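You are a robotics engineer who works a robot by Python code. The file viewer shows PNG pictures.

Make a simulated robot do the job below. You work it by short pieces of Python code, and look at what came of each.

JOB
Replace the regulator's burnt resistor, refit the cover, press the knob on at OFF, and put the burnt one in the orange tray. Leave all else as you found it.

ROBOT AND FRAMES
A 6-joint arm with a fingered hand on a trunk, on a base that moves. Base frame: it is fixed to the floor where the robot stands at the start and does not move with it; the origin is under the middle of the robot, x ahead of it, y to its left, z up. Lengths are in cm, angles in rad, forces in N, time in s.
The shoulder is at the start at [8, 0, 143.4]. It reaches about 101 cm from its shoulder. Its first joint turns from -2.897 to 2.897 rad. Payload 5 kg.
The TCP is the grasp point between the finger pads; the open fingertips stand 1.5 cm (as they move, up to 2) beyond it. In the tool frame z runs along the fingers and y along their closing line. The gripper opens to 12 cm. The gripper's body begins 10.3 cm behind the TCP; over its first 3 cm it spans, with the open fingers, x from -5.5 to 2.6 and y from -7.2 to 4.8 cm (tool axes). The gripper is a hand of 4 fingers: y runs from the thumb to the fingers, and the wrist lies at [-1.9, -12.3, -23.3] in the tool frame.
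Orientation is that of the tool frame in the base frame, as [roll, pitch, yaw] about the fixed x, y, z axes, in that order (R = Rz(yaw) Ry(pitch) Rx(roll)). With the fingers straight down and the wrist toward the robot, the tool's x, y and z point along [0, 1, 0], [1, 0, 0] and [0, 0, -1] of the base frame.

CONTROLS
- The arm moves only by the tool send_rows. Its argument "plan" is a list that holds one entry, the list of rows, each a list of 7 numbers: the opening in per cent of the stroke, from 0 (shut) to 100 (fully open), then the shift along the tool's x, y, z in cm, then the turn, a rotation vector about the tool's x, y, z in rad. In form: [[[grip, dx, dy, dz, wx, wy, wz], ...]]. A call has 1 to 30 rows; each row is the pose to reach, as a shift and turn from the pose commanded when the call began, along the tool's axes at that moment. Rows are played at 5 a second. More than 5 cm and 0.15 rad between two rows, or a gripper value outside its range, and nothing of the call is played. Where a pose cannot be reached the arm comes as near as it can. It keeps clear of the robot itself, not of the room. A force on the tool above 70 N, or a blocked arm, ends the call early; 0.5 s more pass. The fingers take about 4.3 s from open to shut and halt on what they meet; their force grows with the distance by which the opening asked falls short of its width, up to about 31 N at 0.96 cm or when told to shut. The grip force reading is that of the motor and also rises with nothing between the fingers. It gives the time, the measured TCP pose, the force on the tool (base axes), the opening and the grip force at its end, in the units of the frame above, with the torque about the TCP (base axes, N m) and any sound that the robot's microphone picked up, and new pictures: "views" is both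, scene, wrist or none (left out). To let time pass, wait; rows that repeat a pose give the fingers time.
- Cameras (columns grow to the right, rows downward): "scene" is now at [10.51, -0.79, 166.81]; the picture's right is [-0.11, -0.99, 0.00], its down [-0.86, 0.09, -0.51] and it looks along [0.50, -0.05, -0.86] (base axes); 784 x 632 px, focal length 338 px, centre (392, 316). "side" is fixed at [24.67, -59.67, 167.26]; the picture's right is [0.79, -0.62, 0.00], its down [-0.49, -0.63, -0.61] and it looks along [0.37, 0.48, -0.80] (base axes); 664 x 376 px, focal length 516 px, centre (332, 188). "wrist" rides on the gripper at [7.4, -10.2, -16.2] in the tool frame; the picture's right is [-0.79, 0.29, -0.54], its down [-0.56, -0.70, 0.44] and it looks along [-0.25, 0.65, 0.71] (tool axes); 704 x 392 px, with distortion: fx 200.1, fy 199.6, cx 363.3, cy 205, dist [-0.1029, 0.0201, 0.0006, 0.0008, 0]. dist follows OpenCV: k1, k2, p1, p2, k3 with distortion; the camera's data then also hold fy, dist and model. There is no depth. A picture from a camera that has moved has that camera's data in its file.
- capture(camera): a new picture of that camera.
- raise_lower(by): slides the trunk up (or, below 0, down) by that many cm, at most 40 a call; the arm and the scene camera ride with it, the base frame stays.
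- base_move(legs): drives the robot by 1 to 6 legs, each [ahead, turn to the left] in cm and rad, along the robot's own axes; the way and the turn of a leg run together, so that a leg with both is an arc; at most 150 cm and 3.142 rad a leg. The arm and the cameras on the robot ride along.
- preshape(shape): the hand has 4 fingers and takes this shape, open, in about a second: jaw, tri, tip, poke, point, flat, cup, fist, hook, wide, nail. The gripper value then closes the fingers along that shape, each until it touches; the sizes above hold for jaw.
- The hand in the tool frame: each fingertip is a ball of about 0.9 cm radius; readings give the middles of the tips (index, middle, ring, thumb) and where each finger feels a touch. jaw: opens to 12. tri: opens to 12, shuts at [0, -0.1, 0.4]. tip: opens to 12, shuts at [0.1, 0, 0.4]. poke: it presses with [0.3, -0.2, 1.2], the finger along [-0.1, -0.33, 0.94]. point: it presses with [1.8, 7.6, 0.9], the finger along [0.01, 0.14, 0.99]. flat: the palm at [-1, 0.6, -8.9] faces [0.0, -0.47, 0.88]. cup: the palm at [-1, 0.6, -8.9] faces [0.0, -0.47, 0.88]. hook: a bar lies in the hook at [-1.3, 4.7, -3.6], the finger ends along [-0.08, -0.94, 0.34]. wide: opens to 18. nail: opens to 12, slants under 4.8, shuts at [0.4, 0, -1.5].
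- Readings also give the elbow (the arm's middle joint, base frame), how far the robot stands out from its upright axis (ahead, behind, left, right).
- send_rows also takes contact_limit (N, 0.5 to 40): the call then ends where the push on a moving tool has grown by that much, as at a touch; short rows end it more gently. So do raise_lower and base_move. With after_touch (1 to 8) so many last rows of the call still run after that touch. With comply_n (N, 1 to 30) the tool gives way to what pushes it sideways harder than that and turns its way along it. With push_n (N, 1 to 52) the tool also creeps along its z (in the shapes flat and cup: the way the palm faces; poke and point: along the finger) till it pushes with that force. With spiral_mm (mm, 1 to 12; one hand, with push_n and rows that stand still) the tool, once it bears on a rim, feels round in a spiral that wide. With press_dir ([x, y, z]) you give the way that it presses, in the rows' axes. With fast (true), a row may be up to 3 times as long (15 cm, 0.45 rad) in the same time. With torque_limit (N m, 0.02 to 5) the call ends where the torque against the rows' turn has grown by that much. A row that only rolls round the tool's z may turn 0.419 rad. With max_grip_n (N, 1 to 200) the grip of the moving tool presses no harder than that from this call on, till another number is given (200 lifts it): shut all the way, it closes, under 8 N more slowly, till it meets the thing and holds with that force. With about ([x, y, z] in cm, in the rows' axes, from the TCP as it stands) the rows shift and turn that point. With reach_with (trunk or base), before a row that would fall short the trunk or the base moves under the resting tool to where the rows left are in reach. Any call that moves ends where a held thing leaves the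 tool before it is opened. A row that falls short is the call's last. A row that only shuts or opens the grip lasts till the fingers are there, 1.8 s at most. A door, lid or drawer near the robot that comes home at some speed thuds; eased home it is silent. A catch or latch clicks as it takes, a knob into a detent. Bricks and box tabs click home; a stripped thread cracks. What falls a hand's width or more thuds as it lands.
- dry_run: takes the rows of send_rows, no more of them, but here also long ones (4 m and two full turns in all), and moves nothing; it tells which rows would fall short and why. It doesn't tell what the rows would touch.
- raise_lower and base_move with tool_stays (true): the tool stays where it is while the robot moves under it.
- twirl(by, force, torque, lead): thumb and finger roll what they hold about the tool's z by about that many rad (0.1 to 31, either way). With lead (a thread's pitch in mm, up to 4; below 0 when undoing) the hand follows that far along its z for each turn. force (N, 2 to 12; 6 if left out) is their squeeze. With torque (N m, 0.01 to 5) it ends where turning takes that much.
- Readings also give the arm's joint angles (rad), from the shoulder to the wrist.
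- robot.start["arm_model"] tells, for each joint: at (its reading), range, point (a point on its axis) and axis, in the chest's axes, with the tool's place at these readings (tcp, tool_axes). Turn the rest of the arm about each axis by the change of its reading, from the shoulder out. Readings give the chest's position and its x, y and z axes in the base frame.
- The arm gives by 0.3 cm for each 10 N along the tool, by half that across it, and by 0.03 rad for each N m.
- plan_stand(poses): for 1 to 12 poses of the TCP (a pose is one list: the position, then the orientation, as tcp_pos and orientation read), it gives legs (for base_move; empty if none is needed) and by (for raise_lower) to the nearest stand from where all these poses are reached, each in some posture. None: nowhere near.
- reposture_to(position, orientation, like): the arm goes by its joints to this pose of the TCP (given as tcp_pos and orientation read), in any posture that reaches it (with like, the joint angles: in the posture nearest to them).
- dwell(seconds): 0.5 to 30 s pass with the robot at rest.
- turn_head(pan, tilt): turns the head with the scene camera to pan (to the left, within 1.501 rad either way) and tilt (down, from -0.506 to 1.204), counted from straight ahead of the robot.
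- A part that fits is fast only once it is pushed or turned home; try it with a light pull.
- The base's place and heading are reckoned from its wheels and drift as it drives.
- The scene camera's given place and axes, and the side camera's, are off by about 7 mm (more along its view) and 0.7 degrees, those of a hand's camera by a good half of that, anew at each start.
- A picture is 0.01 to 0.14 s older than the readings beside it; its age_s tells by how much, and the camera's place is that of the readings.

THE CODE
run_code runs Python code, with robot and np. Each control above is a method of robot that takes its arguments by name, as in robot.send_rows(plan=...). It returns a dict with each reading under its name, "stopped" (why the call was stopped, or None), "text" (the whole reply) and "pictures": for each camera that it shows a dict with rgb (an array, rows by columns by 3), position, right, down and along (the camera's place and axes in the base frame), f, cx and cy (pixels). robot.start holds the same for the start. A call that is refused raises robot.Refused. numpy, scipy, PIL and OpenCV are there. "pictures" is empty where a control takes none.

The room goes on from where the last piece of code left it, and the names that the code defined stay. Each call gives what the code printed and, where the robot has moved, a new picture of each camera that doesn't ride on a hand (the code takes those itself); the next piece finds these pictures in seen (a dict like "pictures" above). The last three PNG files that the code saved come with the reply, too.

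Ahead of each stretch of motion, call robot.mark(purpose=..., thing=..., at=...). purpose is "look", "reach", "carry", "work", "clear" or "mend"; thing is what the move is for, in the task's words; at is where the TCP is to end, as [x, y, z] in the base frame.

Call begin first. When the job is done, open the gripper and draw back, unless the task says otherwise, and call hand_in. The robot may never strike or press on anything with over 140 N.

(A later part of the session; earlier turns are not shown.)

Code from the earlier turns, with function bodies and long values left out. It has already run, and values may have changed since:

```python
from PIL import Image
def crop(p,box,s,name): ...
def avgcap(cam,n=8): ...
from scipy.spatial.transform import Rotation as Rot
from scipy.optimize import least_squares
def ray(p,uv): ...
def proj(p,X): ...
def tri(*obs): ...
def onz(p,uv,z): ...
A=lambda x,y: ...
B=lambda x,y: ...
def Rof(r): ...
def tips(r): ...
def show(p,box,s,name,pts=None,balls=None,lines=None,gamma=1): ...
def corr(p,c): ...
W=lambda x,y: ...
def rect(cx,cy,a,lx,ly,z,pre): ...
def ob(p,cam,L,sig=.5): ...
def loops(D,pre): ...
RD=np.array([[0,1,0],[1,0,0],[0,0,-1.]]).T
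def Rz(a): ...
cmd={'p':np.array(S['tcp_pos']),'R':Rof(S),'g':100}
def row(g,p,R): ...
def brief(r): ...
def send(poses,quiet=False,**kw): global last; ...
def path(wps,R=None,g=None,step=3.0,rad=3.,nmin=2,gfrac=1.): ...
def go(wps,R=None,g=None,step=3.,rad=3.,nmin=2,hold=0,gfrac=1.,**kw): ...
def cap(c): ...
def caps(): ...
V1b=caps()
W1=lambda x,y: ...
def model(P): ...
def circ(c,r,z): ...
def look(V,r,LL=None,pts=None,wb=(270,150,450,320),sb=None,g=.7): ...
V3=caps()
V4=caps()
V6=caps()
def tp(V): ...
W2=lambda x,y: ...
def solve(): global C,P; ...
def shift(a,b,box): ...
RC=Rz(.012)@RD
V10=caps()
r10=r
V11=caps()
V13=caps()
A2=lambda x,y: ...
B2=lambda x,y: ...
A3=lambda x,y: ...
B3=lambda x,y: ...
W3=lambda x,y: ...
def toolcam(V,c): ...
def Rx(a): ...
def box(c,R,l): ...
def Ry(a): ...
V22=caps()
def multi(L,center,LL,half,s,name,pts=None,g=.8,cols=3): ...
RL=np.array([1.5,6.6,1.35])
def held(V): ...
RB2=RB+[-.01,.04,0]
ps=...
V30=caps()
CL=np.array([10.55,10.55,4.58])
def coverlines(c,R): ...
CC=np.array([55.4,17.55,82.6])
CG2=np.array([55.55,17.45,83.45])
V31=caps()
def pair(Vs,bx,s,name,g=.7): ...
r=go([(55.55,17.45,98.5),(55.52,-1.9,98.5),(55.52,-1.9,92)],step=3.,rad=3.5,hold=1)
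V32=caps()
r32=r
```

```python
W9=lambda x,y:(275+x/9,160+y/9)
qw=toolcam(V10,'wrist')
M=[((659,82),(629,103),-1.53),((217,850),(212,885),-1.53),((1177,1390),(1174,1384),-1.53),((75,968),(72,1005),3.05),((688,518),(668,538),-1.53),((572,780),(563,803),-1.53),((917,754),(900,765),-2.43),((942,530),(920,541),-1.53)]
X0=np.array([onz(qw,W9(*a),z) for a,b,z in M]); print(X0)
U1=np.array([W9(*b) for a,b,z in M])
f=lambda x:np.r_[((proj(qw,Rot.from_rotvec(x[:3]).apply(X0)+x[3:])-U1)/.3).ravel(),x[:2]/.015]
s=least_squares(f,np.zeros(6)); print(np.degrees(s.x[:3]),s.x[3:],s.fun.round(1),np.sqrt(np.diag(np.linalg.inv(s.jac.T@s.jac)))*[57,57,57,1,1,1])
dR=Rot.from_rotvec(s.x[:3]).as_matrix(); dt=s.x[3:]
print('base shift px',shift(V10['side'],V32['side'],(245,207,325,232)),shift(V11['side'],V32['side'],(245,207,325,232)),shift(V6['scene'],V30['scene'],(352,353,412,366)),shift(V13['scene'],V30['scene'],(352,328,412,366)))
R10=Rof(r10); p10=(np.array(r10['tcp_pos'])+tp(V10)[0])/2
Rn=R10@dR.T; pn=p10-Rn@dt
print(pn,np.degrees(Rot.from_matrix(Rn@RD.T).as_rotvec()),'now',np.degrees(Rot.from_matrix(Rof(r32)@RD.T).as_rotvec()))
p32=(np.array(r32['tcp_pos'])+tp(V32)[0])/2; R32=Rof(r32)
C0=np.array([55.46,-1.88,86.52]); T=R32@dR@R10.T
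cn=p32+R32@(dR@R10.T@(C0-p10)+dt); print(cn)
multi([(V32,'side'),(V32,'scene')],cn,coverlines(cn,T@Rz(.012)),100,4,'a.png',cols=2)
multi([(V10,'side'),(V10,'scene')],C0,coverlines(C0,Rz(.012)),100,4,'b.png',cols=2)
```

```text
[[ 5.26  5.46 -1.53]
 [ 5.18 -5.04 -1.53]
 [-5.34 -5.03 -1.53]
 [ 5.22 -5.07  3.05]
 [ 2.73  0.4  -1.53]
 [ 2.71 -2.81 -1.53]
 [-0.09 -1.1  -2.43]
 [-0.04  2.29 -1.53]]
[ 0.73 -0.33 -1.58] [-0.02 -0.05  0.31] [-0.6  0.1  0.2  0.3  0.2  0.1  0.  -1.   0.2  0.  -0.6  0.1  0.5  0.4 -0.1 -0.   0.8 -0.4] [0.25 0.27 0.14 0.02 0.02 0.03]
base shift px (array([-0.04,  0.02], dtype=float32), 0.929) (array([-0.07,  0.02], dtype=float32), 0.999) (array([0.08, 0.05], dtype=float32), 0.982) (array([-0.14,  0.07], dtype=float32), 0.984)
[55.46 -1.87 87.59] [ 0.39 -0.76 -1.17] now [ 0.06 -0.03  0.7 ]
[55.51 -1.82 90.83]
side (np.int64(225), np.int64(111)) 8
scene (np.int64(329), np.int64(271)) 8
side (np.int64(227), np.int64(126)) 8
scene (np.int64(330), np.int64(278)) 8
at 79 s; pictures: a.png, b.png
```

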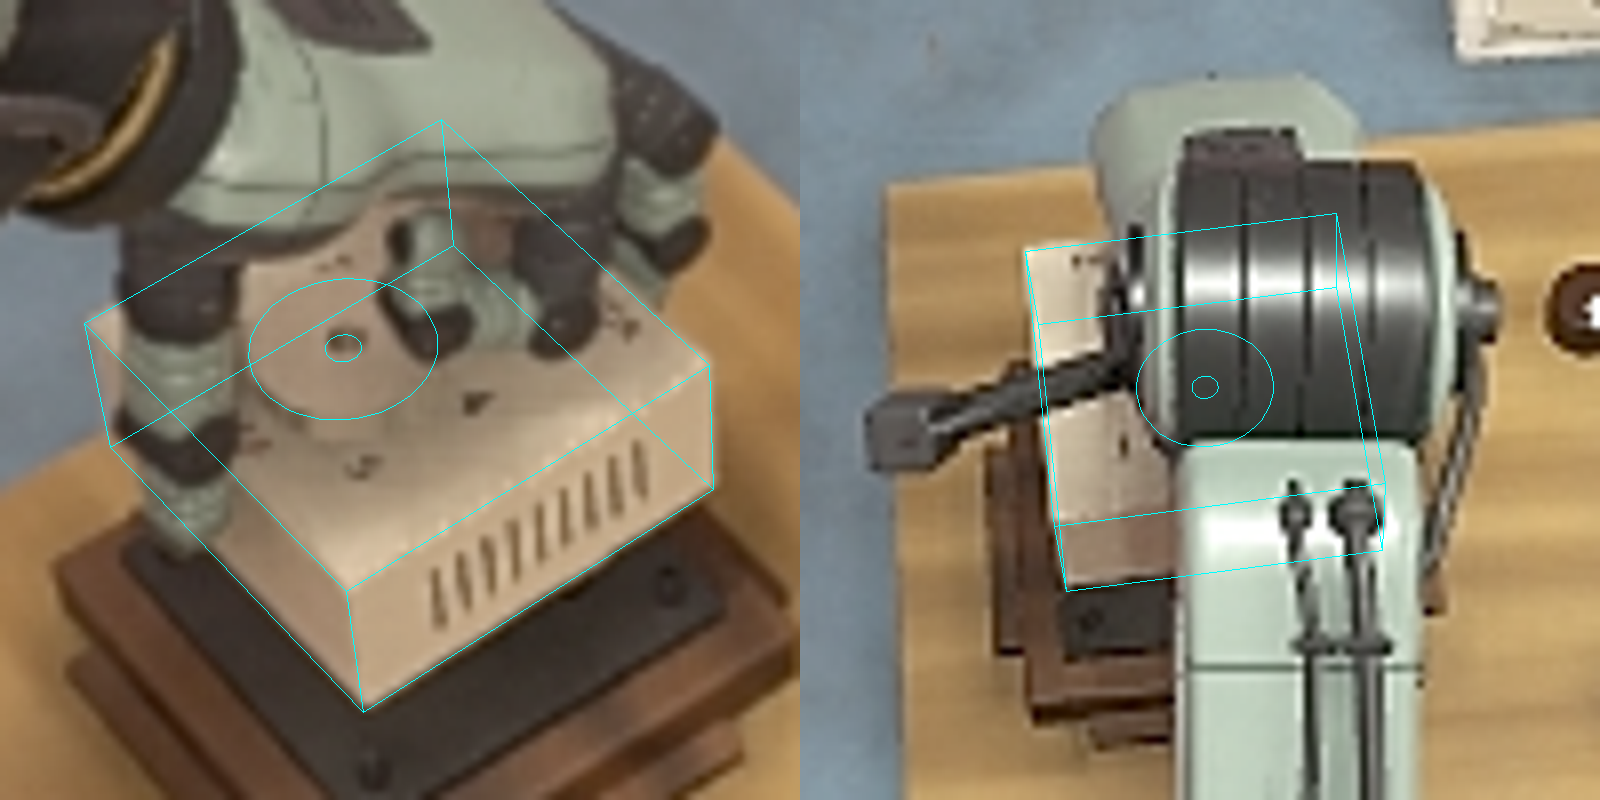

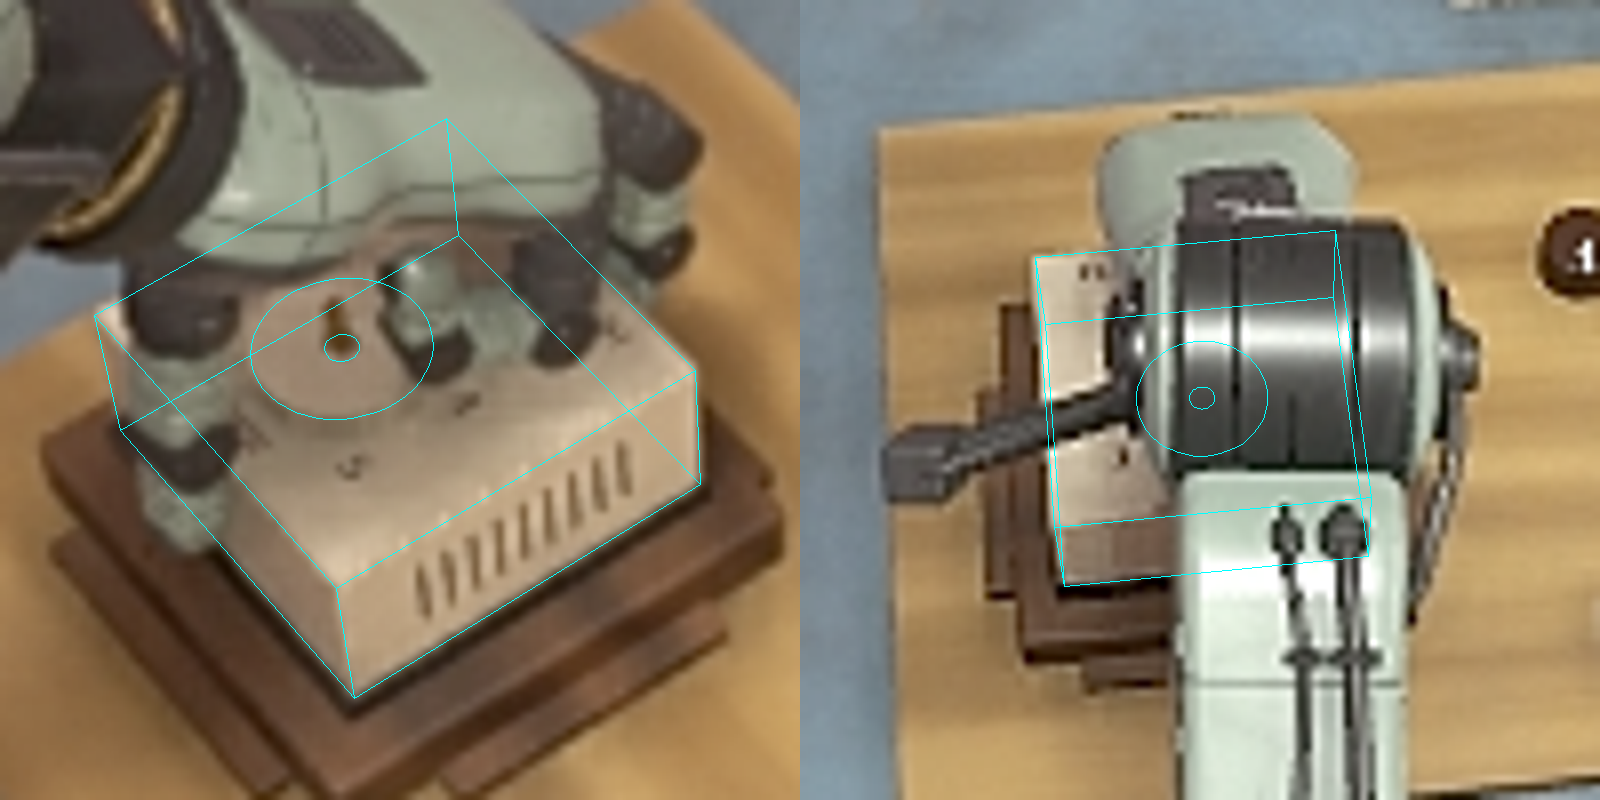

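```python
RC2=Rot.from_rotvec(np.radians([.25,-.5,-1.1])).as_matrix()@RD
pc=np.array([55.48,-1.92,0])
Rh=Rot.from_matrix([cmd['R'],RC2]).mean().as_matrix()
r=send([(0,pc+[0,0,91.6],Rh)]+[(0,pc+[0,0,z],RC2) for z in (91.15,90.7,90.3,89.9,89.5,89.1,88.75,88.45,88.2,87.95,87.75,87.55,87.4,87.25,87.1)],contact_limit=6)
V33=caps(); r33=r; print(tp(V33)[0])
pair([V10,V33],(265,160,420,345),5,'a.png')
multi([(V10,'side'),(V33,'side')],C0,coverlines(C0,Rz(.012)),100,4,'b.png',cols=2)
```

```text
t 83.0 stop stopped in row 15: the force on the tool changed by as much as was asked; the commanded pose now lies on the row's line, as far along as the tool got tcp [55.44, -1.86, 87.71] ori [3.131, 0.0, 1.555] F [-2.0, 0.4, 0.5] T [0.01, -0.01, 0.02] w 10.63 ff 20.1
    fingertips: [[1.13, 6.17, 0.52], [-1.08, 5.98, 0.5], [-3.29, -0.53, -7.82], [-0.19, -6.04, 0.45]]
    touch: [[1.22, 5.31, -1.09], [-1.18, 5.37, 0.51], -, [-0.01, -5.35, -1.04]]
    joint angles: [0.103, -0.047, 0.0, 1.976, 0.056, -1.276, -0.082]
    joints allow a turn about the tool's z of: [1.571, -1.745]
    stopped in row 15: the force on the tool changed by as much as was asked; the commanded pose now lies on the row's line, as far along as the tool got
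[55.38 -1.83 87.61]
side (np.int64(227), np.int64(126)) 8
side (np.int64(227), np.int64(126)) 8
at 83 s; pictures: scene, side, a.png, b.png
```

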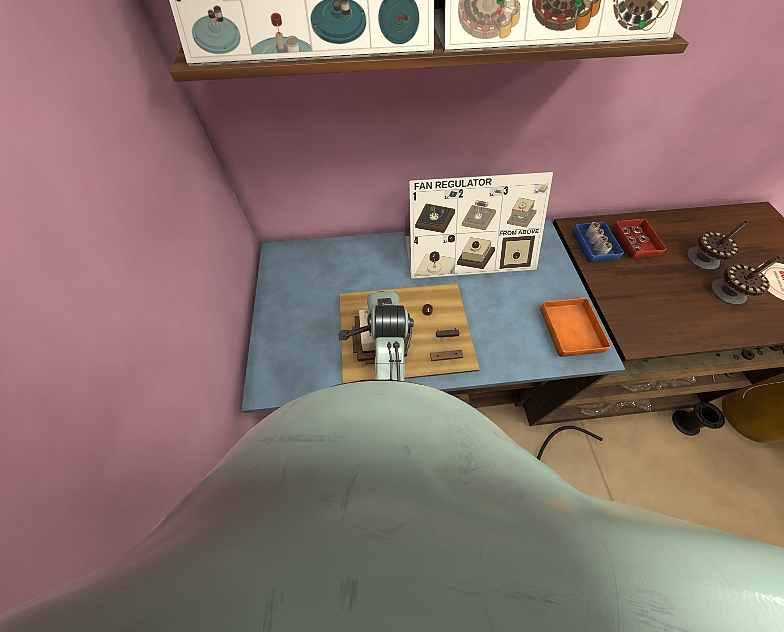

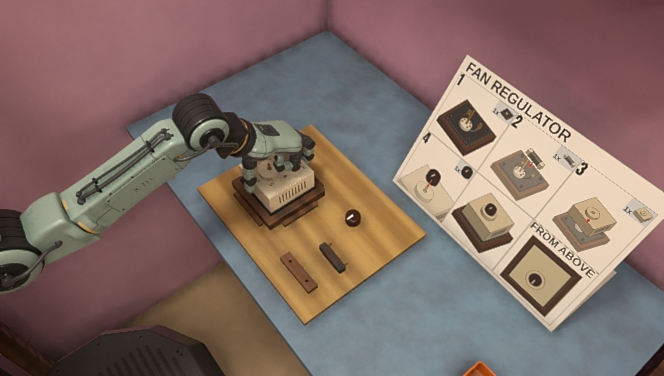

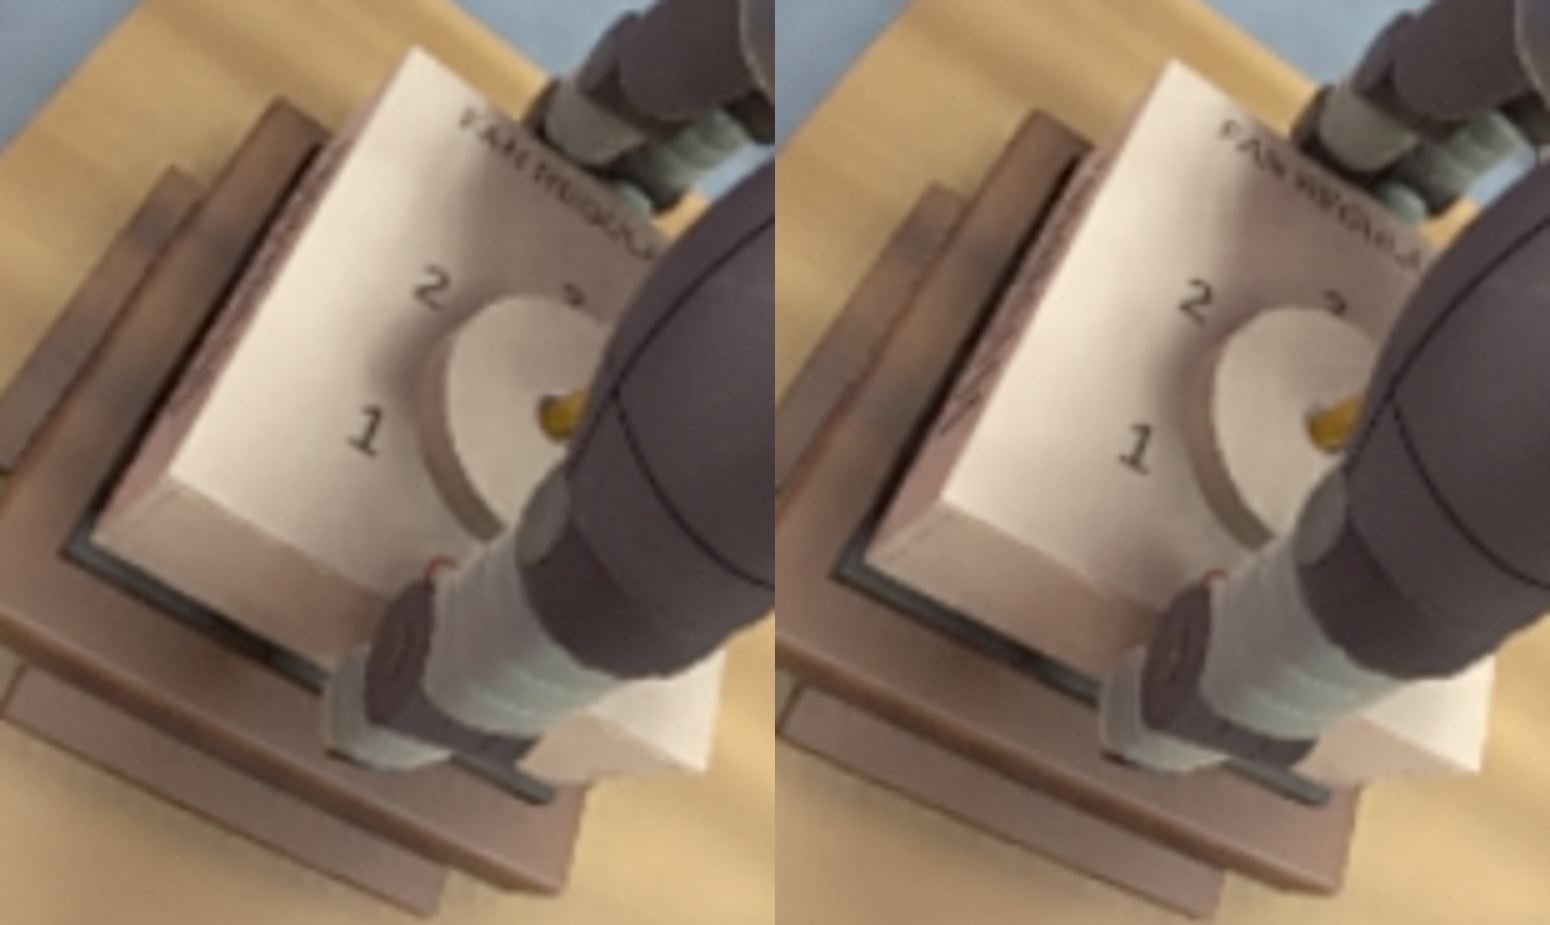

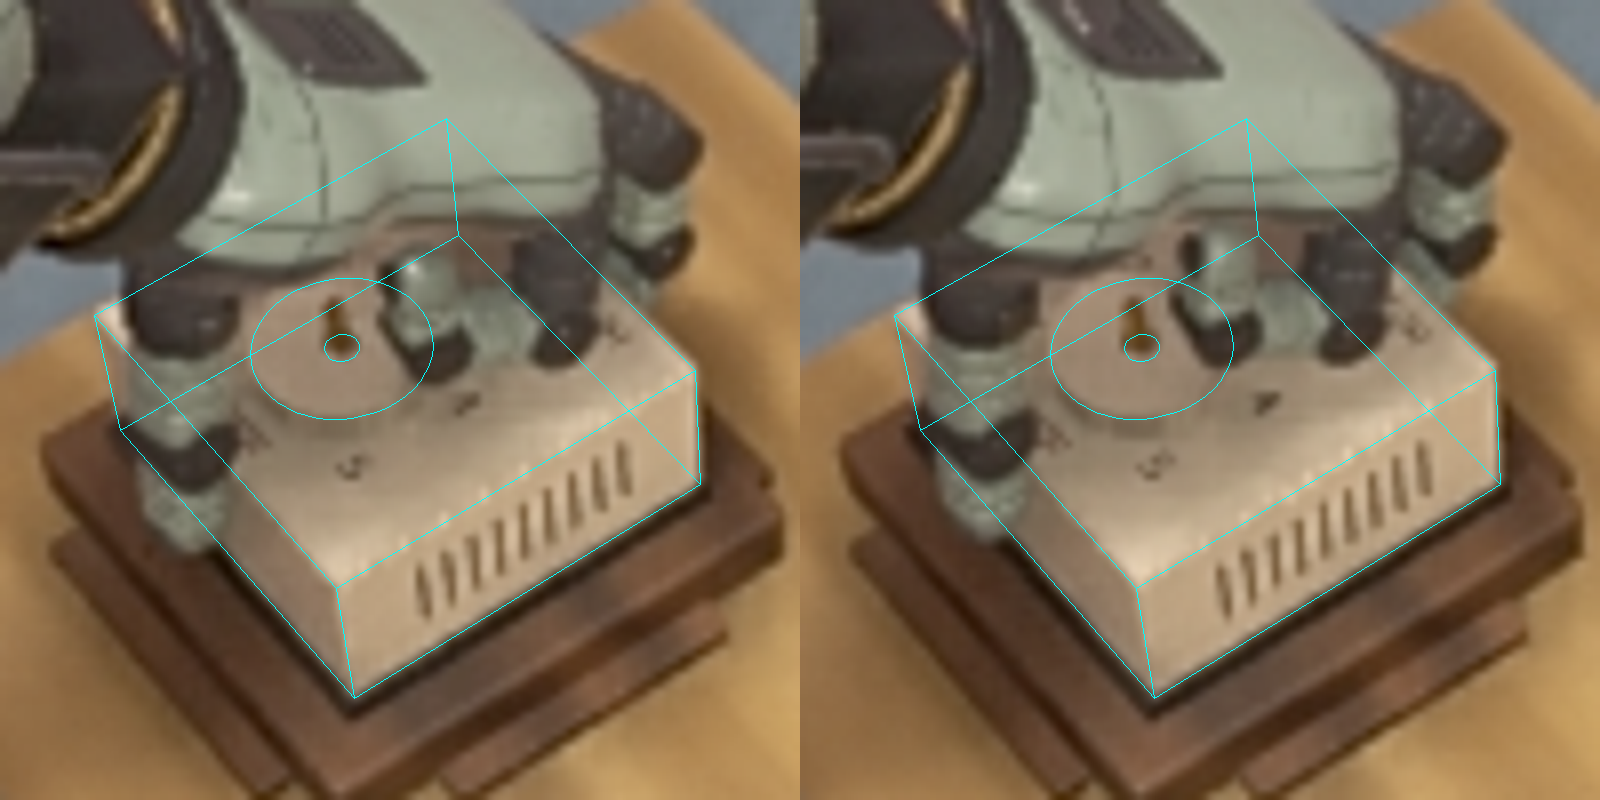

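```python
p0=pc+[-.03,0,87.62]; cmd.update(p=pc+[0,0,87.62],R=RC2)
robot.mark(purpose='work',thing='cover',at=list(p0))
r=send([(0,p0+[0,0,z],RC2) for z in (-.25,-.5,-.55,-.55)],contact_limit=20)
if not r['stopped']:
    robot.mark(purpose='clear',thing='cover',at=[55.7,-1.9,92])
    r=send([(0,p0,RC2),(93,p0,RC2),(100,p0+[.05,0,0],RC2),(100,p0+[.15,0,.1],RC2),(100,p0+[.25,0,.4],RC2)])
    if r['finger_force']<2:
        robot.mark(purpose='reach',thing='knob',at=[63.1,-17,82.8])
        ps=path([(55.75,-1.9,94.5),(63.05,-17,94),(63.05,-17,85.8)],R=RD,step=2.6,rad=4)
        n0=next(i for i,q in enumerate(ps) if q[1][2]>91.5); n=len(ps); print(n0,n)
        ps=[(100 if i<n0 else max(42,100-58*(i-n0+1)/(n-n0-2)),q[1],q[2]) for i,q in enumerate(ps)]
        r=send(ps)
V34=caps(); r34=r; print(tp(V34)[0])
def knoblines(c,a=0): return [circ(c,1.45,c[2]),circ(c,1.5,c[2]-1.95),np.array([c,c+Rz(a)@[-1.4,0,0]])]
KC=np.array([62.97,-16.97,83.3])
multi([(V34,'wrist'),(V33,'side'),(V33,'scene')],KC,knoblines(KC,.012),30,9,'a.png',g=.7)
multi([(V34,'wrist'),(V34,'scene')],C0,coverlines(C0,Rz(.012)),130,3,'b.png',cols=2)
```

```text
t 84.0 stop None tcp [55.49, -1.79, 87.49] ori [3.126, -0.001, 1.55] F [-2.9, -0.2, 9.0] T [0.02, -0.01, 0.04] w 10.61 ff 19.8
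    fingertips: [[1.13, 6.17, 0.52], [-1.08, 5.98, 0.5], [-3.29, -0.53, -7.82], [-0.19, -6.04, 0.45]]
    touch: [[1.14, 5.22, -1.13], [-1.17, 5.29, 0.53], -, [-0.01, -5.3, -0.93]]
    joint angles: [0.103, -0.051, 0.0, 1.972, 0.056, -1.264, -0.082]
    joints allow a turn about the tool's z of: [1.745, -1.745]
t 86.3 stop None tcp [55.64, -1.87, 87.92] ori [3.134, -0.001, 1.551] F [0.6, -0.4, -0.3] T [0.0, 0.0, 0.03] w 11.87 ff 0.1
    fingertips: [[1.26, 6.92, 0.41], [-1.1, 6.93, 0.44], [-3.38, -0.81, -6.66], [0.03, -6.95, 0.18]]
    joint angles: [0.101, -0.038, 0.0, 1.977, 0.052, -1.288, -0.079]
    joints allow a turn about the tool's z of: [1.571, -1.745]
2 15
t 89.7 stop None tcp [63.1, -16.97, 85.72] ori [3.138, 0.0, 1.571] F [-0.2, -0.2, 0.4] T [-0.02, -0.04, -0.03] w 4.84 ff 0.0
    fingertips: [[1.13, 3.26, 0.41], [-1.11, 3.29, 0.34], [-3.38, -0.81, -6.66], [-0.05, -3.35, 0.37]]
    joint angles: [0.415, 0.223, 0.0, 1.592, 0.262, -1.22, -0.431]
    joints allow a turn about the tool's z of: [2.793, -1.745]
[ 63.16 -16.98  85.71]
wrist (np.int64(321), np.int64(220)) 9
side (np.int64(338), np.int64(200)) 18
scene (np.int64(413), np.int64(292)) 18
wrist (np.int64(4), np.int64(76)) 3
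scene (np.int64(315), np.int64(263)) 6
at 90 s; pictures: scene, side, a.png, b.png
```

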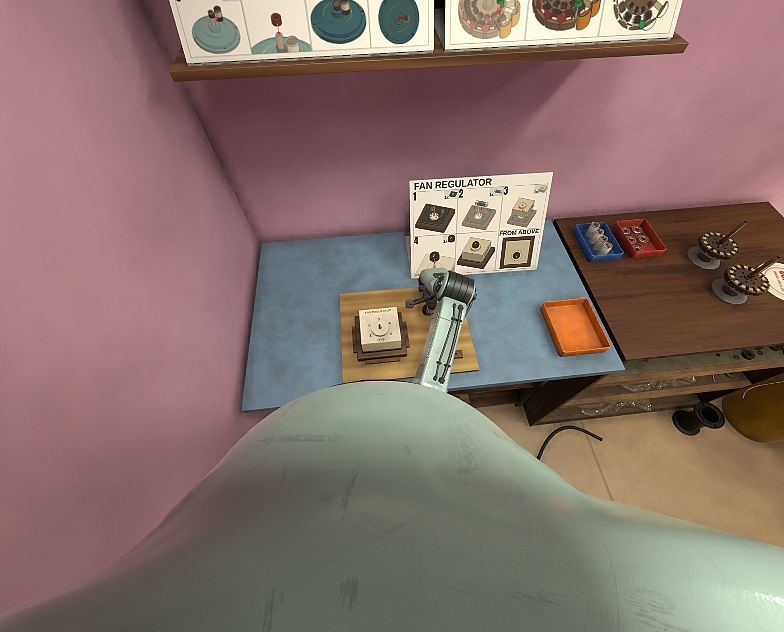

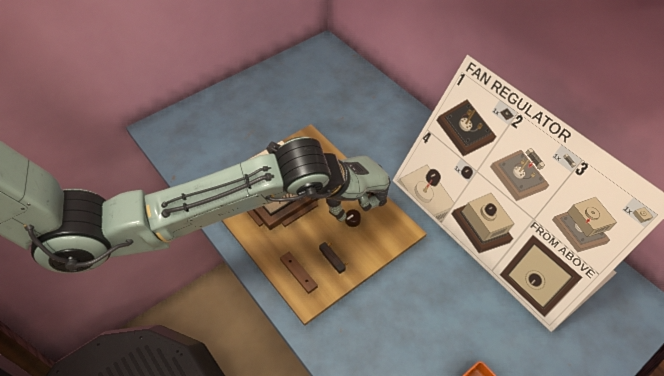

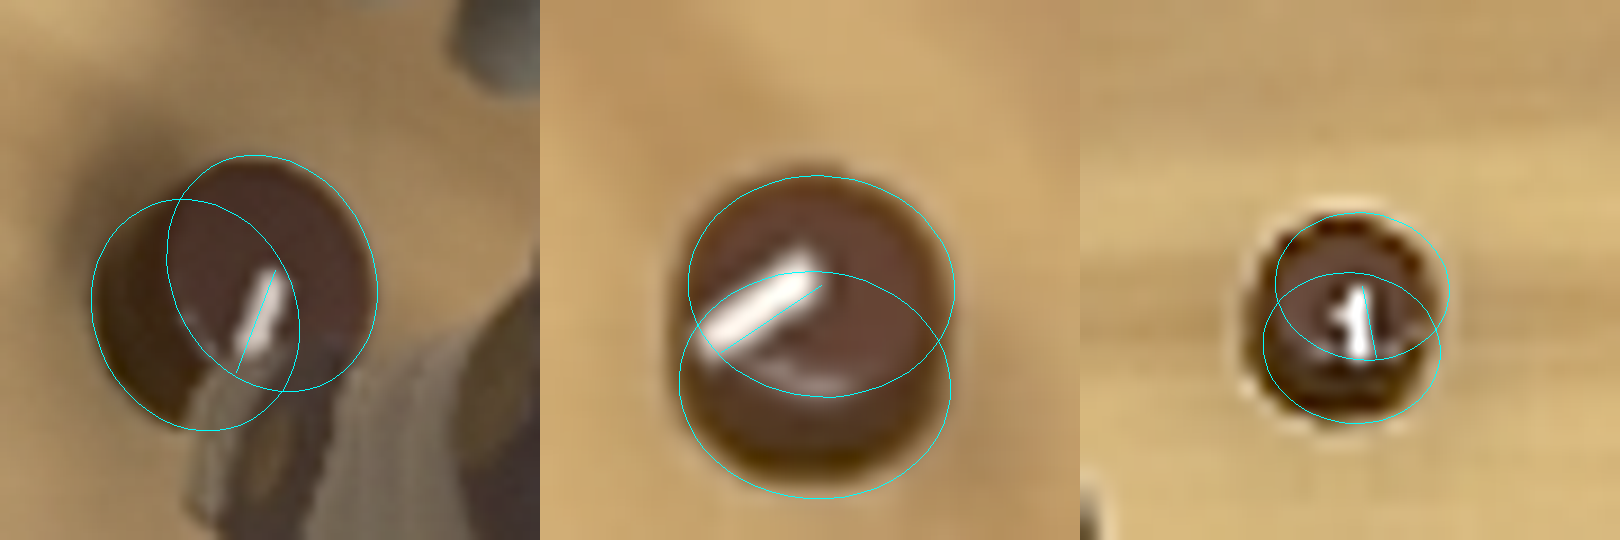

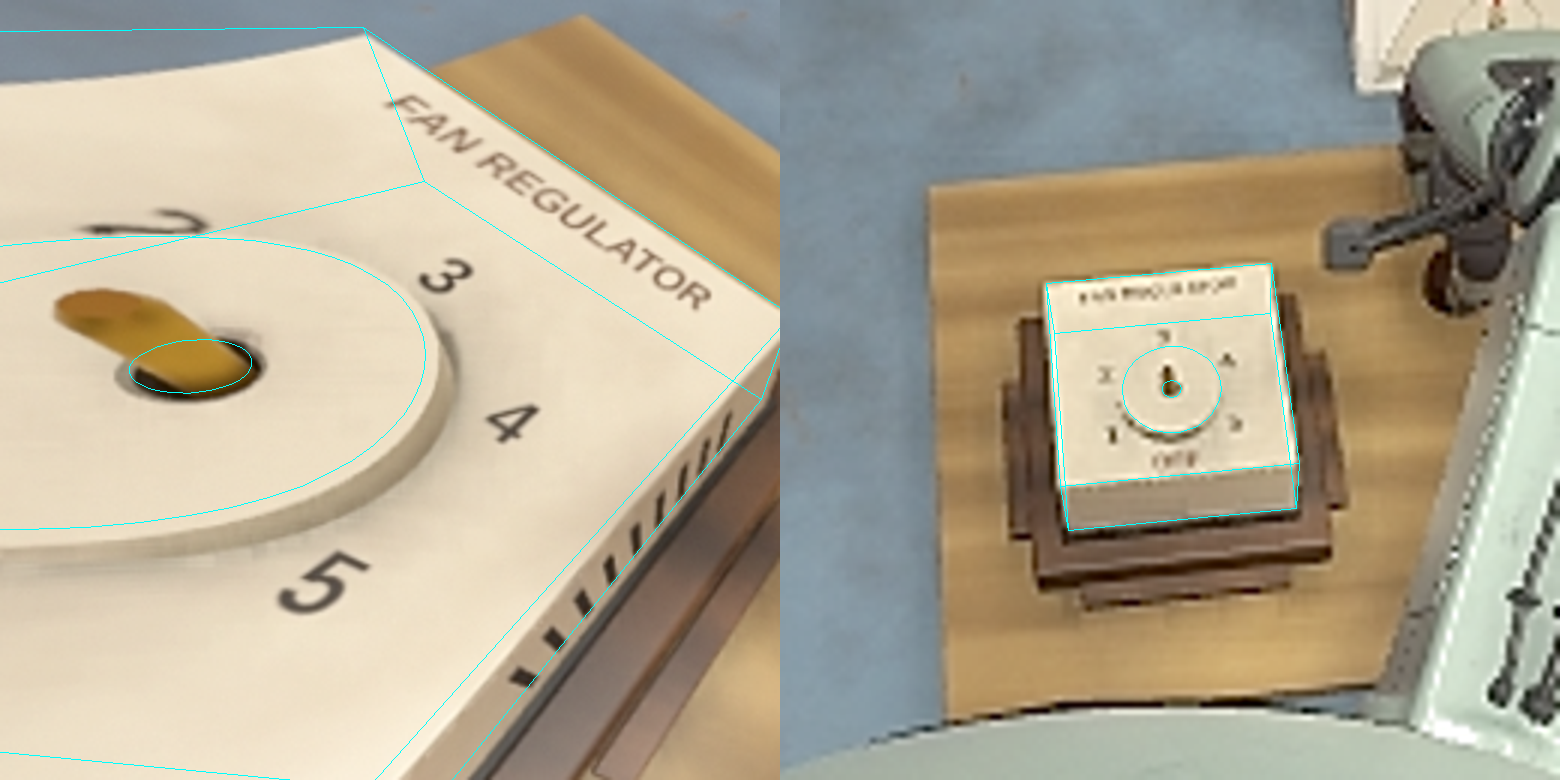

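```python
KG2=np.array([63.03,-16.95,82.92])
r=go([KG2],g=38,step=1.2,contact_limit=3)
if not r['stopped']:
    r=send([(28,KG2,RD),(0,KG2,RD),(0,KG2,RD)],max_grip_n=22)
V35=caps(); r35=r; print(tp(V35)[0])
pair([V3,V35],(330,205,400,285),12,'a.png',g=.55)
```

```text
t 91.2 stop None tcp [63.11, -16.83, 82.75] ori [3.14, 0.0, 1.571] F [0.3, -0.1, 0.3] T [-0.02, 0.0, 0.0] w 4.62 ff 0.0
    fingertips: [[1.15, 3.19, 0.46], [-1.22, 3.15, 0.45], [-3.24, -0.77, -6.45], [-0.05, -3.35, 0.37]]
    joint angles: [0.412, 0.216, 0.0, 1.518, 0.269, -1.141, -0.45]
    joints allow a turn about the tool's z of: [2.618, -1.571]
t 92.9 stop None tcp [63.16, -16.76, 82.91] ori [3.138, 0.002, 1.571] F [0.8, 0.2, -0.6] T [0.01, -0.02, 0.01] w 2.92 ff 15.4
    mean force: [0.0, 0.2, 0.09]
    fingertips: [[1.11, 1.93, 0.39], [-1.07, 2.26, 0.4], [-3.34, -0.64, -7.51], [0.09, -2.06, 0.17]]
    touch: [[0.64, 1.52, 0.48], [-0.82, 1.61, 0.69], -, [-0.12, -1.3, 0.4]]
    joint angles: [0.412, 0.215, 0.0, 1.52, 0.269, -1.141, -0.45]
    joints allow a turn about the tool's z of: [2.618, -1.571]
[ 63.08 -16.77  82.86]
at 93 s; pictures: scene, side, a.png
```

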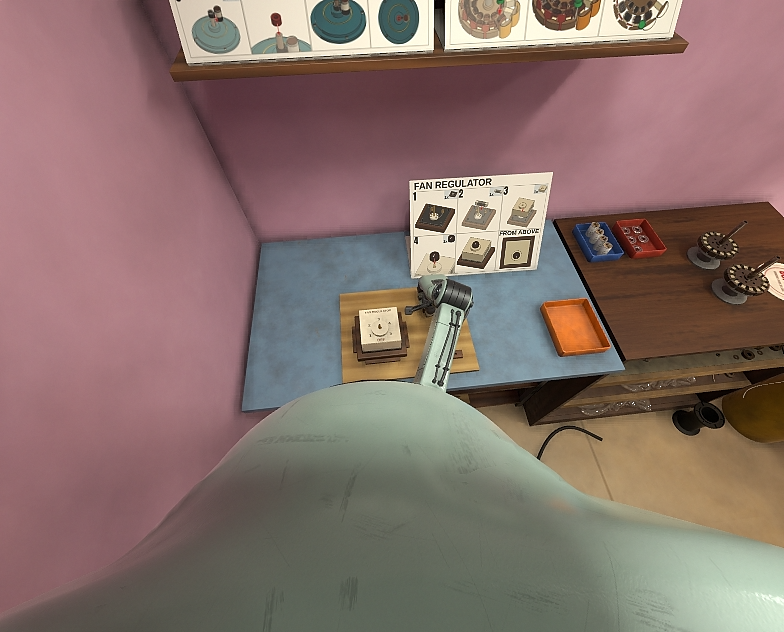

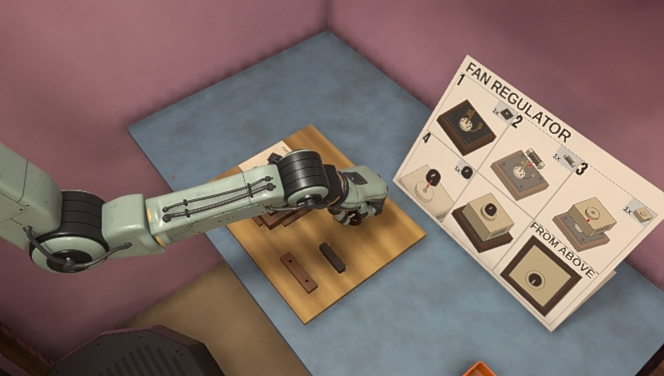

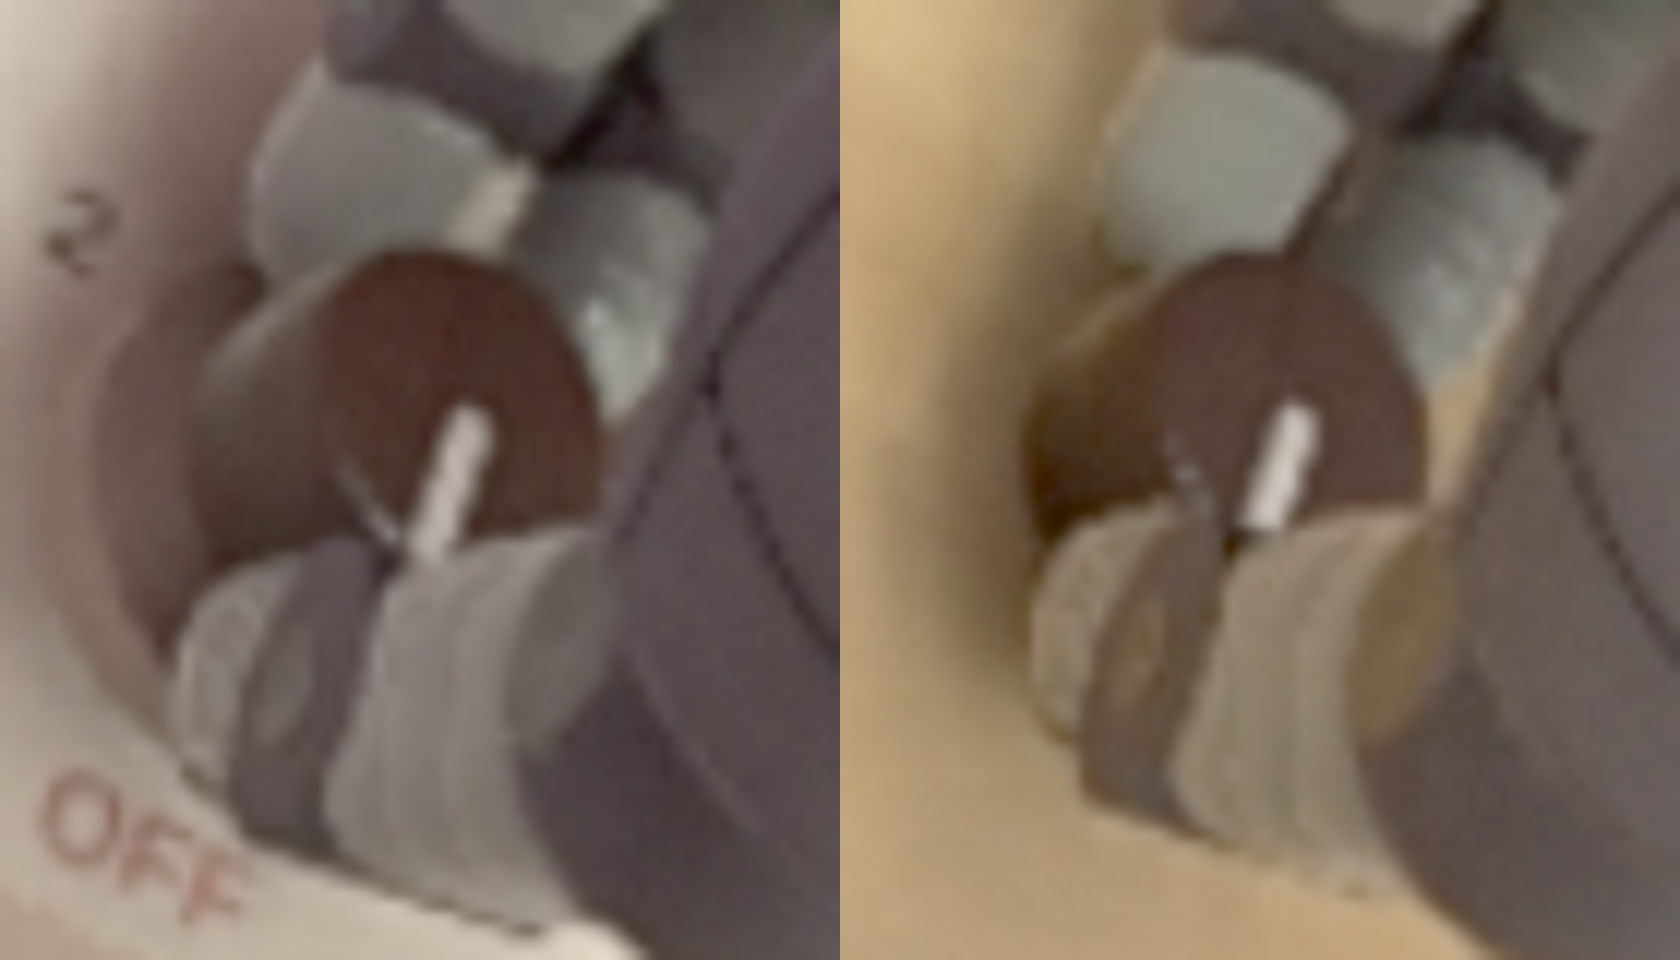

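```python
robot.mark(purpose='carry',thing='knob',at=[53.9,-1.85,91.4])
r=go([(63.03,-16.95,94),(56,-5,96.5),(53.9,-1.9,96),(53.9,-1.9,93.6)],step=3.,rad=4.5,hold=1)
V36=caps(); r36=r; print(tp(V36)[0])
pair([V4,V36],(320,205,400,295),10,'a.png',g=.55)
SH=np.array([54.03,-1.87,91.5])
LL=[np.array([SH+[0,0,-1.8],SH+[0,0,3.5]])]+[circ(SH,1.5,92.02),circ(SH,1.45,93.98)]
multi([(V36,'wrist'),(V36,'side')],SH+[0,0,1],LL,40,10,'b.png',cols=2,g=.6)
```

```text
t 96.1 stop None tcp [53.93, -1.86, 93.52] ori [3.138, 0.002, 1.571] F [0.2, 0.0, 0.0] T [0.0, 0.01, -0.01] w 2.52 ff 15.7
    fingertips: [[1.12, 1.9, 0.4], [-1.11, 2.23, 0.38], [-3.3, -0.41, -7.77], [-0.02, -2.14, 0.29]]
    touch: [[0.69, 1.45, 0.42], [-0.96, 1.77, 0.57], -, [-0.18, -1.44, 0.33]]
    joint angles: [0.112, -0.031, 0.0, 2.143, 0.066, -1.466, -0.096]
    joints allow a turn about the tool's z of: [1.396, -1.396]
[53.88 -1.79 93.44]
wrist (np.int64(320), np.int64(203)) 10
side (np.int64(248), np.int64(140)) 20
at 96 s; pictures: scene, side, a.png, b.png
```

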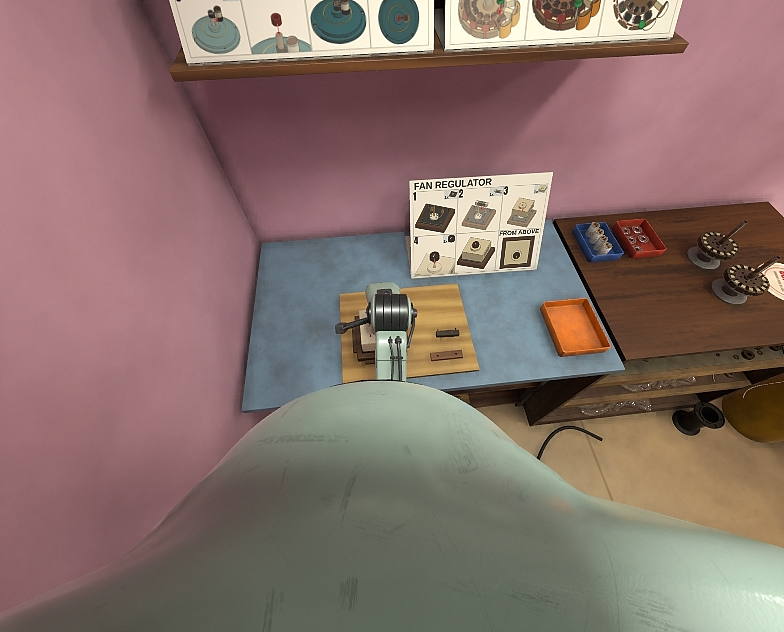

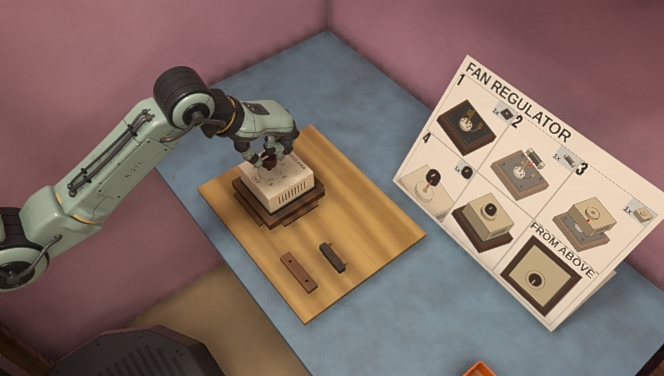

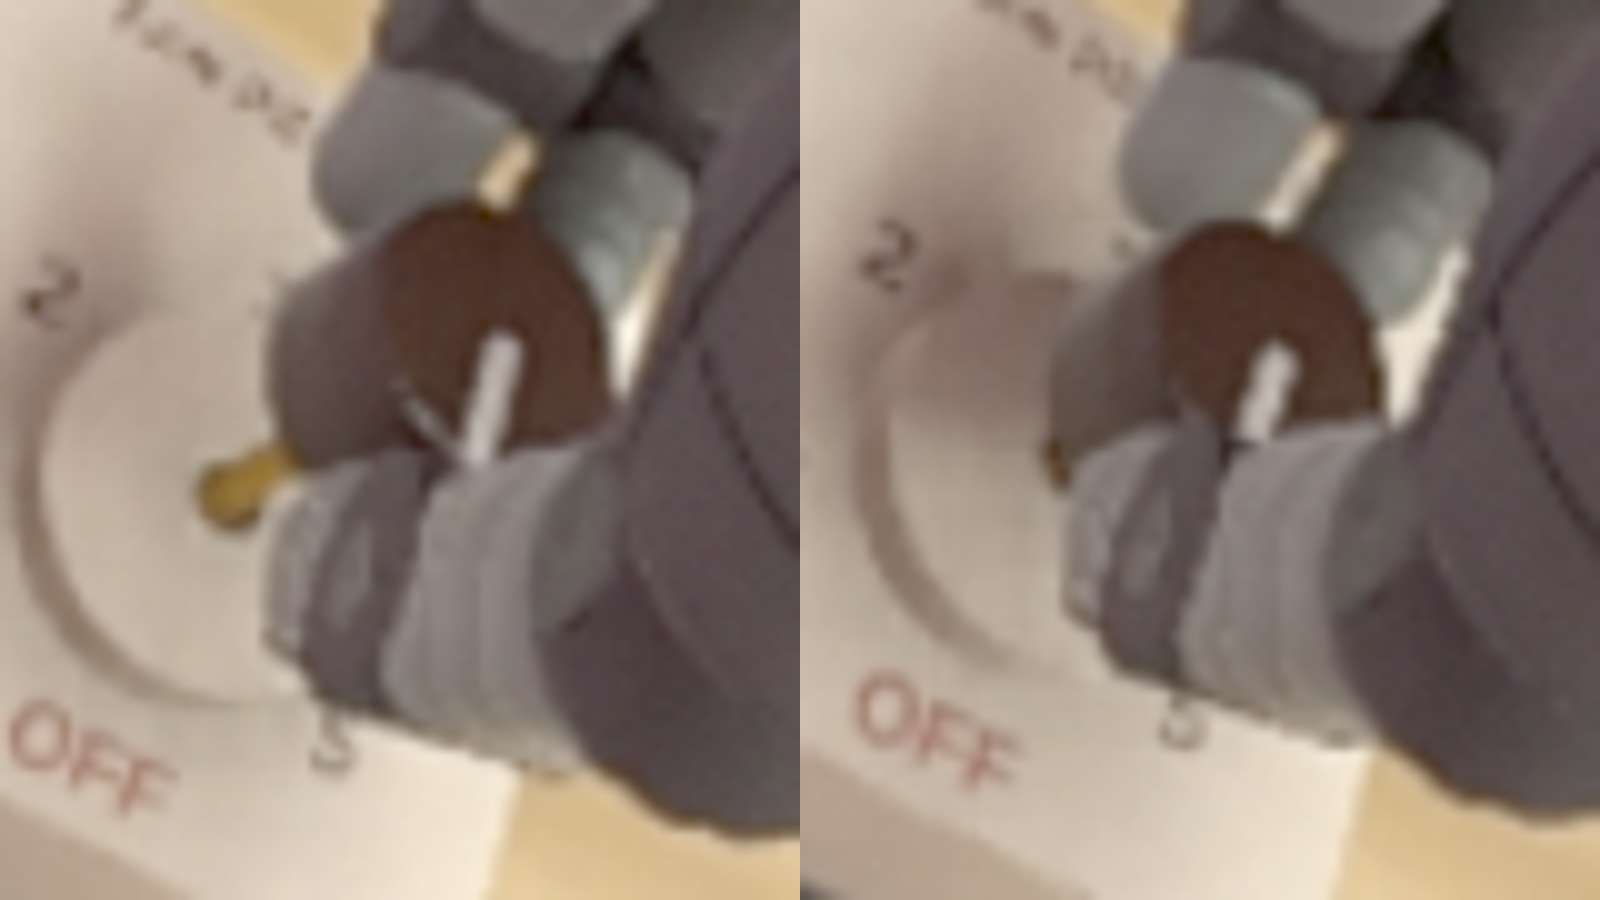

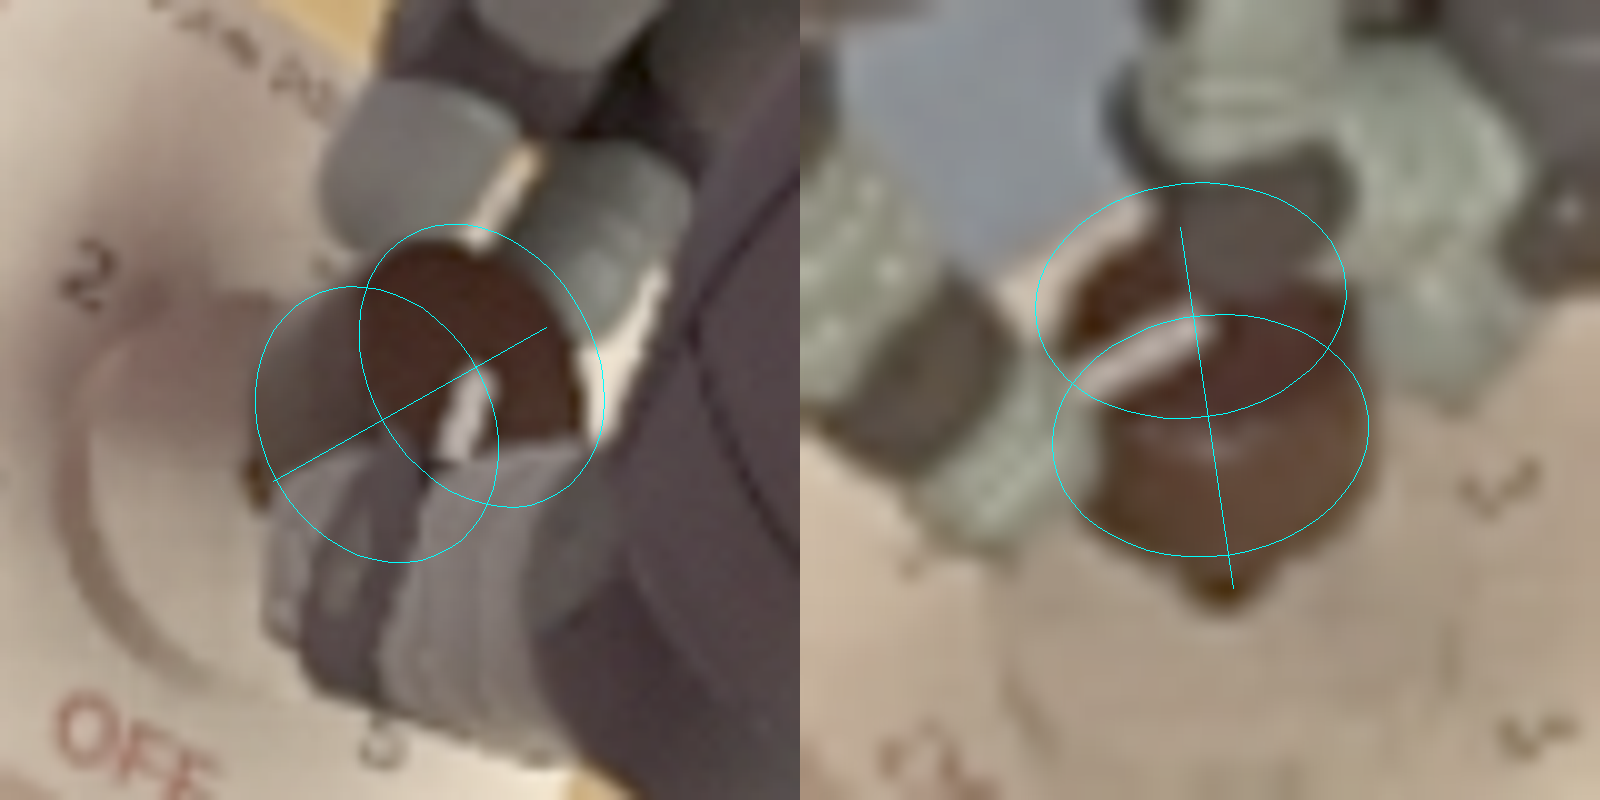

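```python
ims=[show(V['side'],(253,148,283,182),14,None,gamma=.6) for V in (V1b,V3,V33,V36)]
im=Image.new('RGB',(420*4,476))
for i,m in enumerate(ims): im.paste(m,(420*i,0))
im.save('a.png')
pair([V3,V36],(265,170,400,320),6,'b.png')
ims=[]
for V in (V6,V35,V34):
    q=corr(V['wrist'],C['wrist']); u,v=proj(q,SH+[0,0,-1]).astype(int); print(u,v)
    ims.append(show(q,(0,v-45,110,v+45),5,None,lines=[circ(SH,.3,91.4),circ(SH,.3,89.7),circ(SH,.47,89.7),circ(SH,2.25,89.7)]))
im=Image.new('RGB',(550*3,450))
for i,m in enumerate(ims): im.paste(m,(550*i,0))
im.save('c.png')
print(shift(V3['side'],V36['side'],(245,207,325,232)),shift(V3['side'],V36['side'],(270,185,320,210)))
```

```text
-92 118
-46 130
52 187
(array([ 0.08, -0.07], dtype=float32), 0.997) (array([ 0.21, -0.08], dtype=float32), 0.989)
at 96 s; pictures: a.png, b.png, c.png
```

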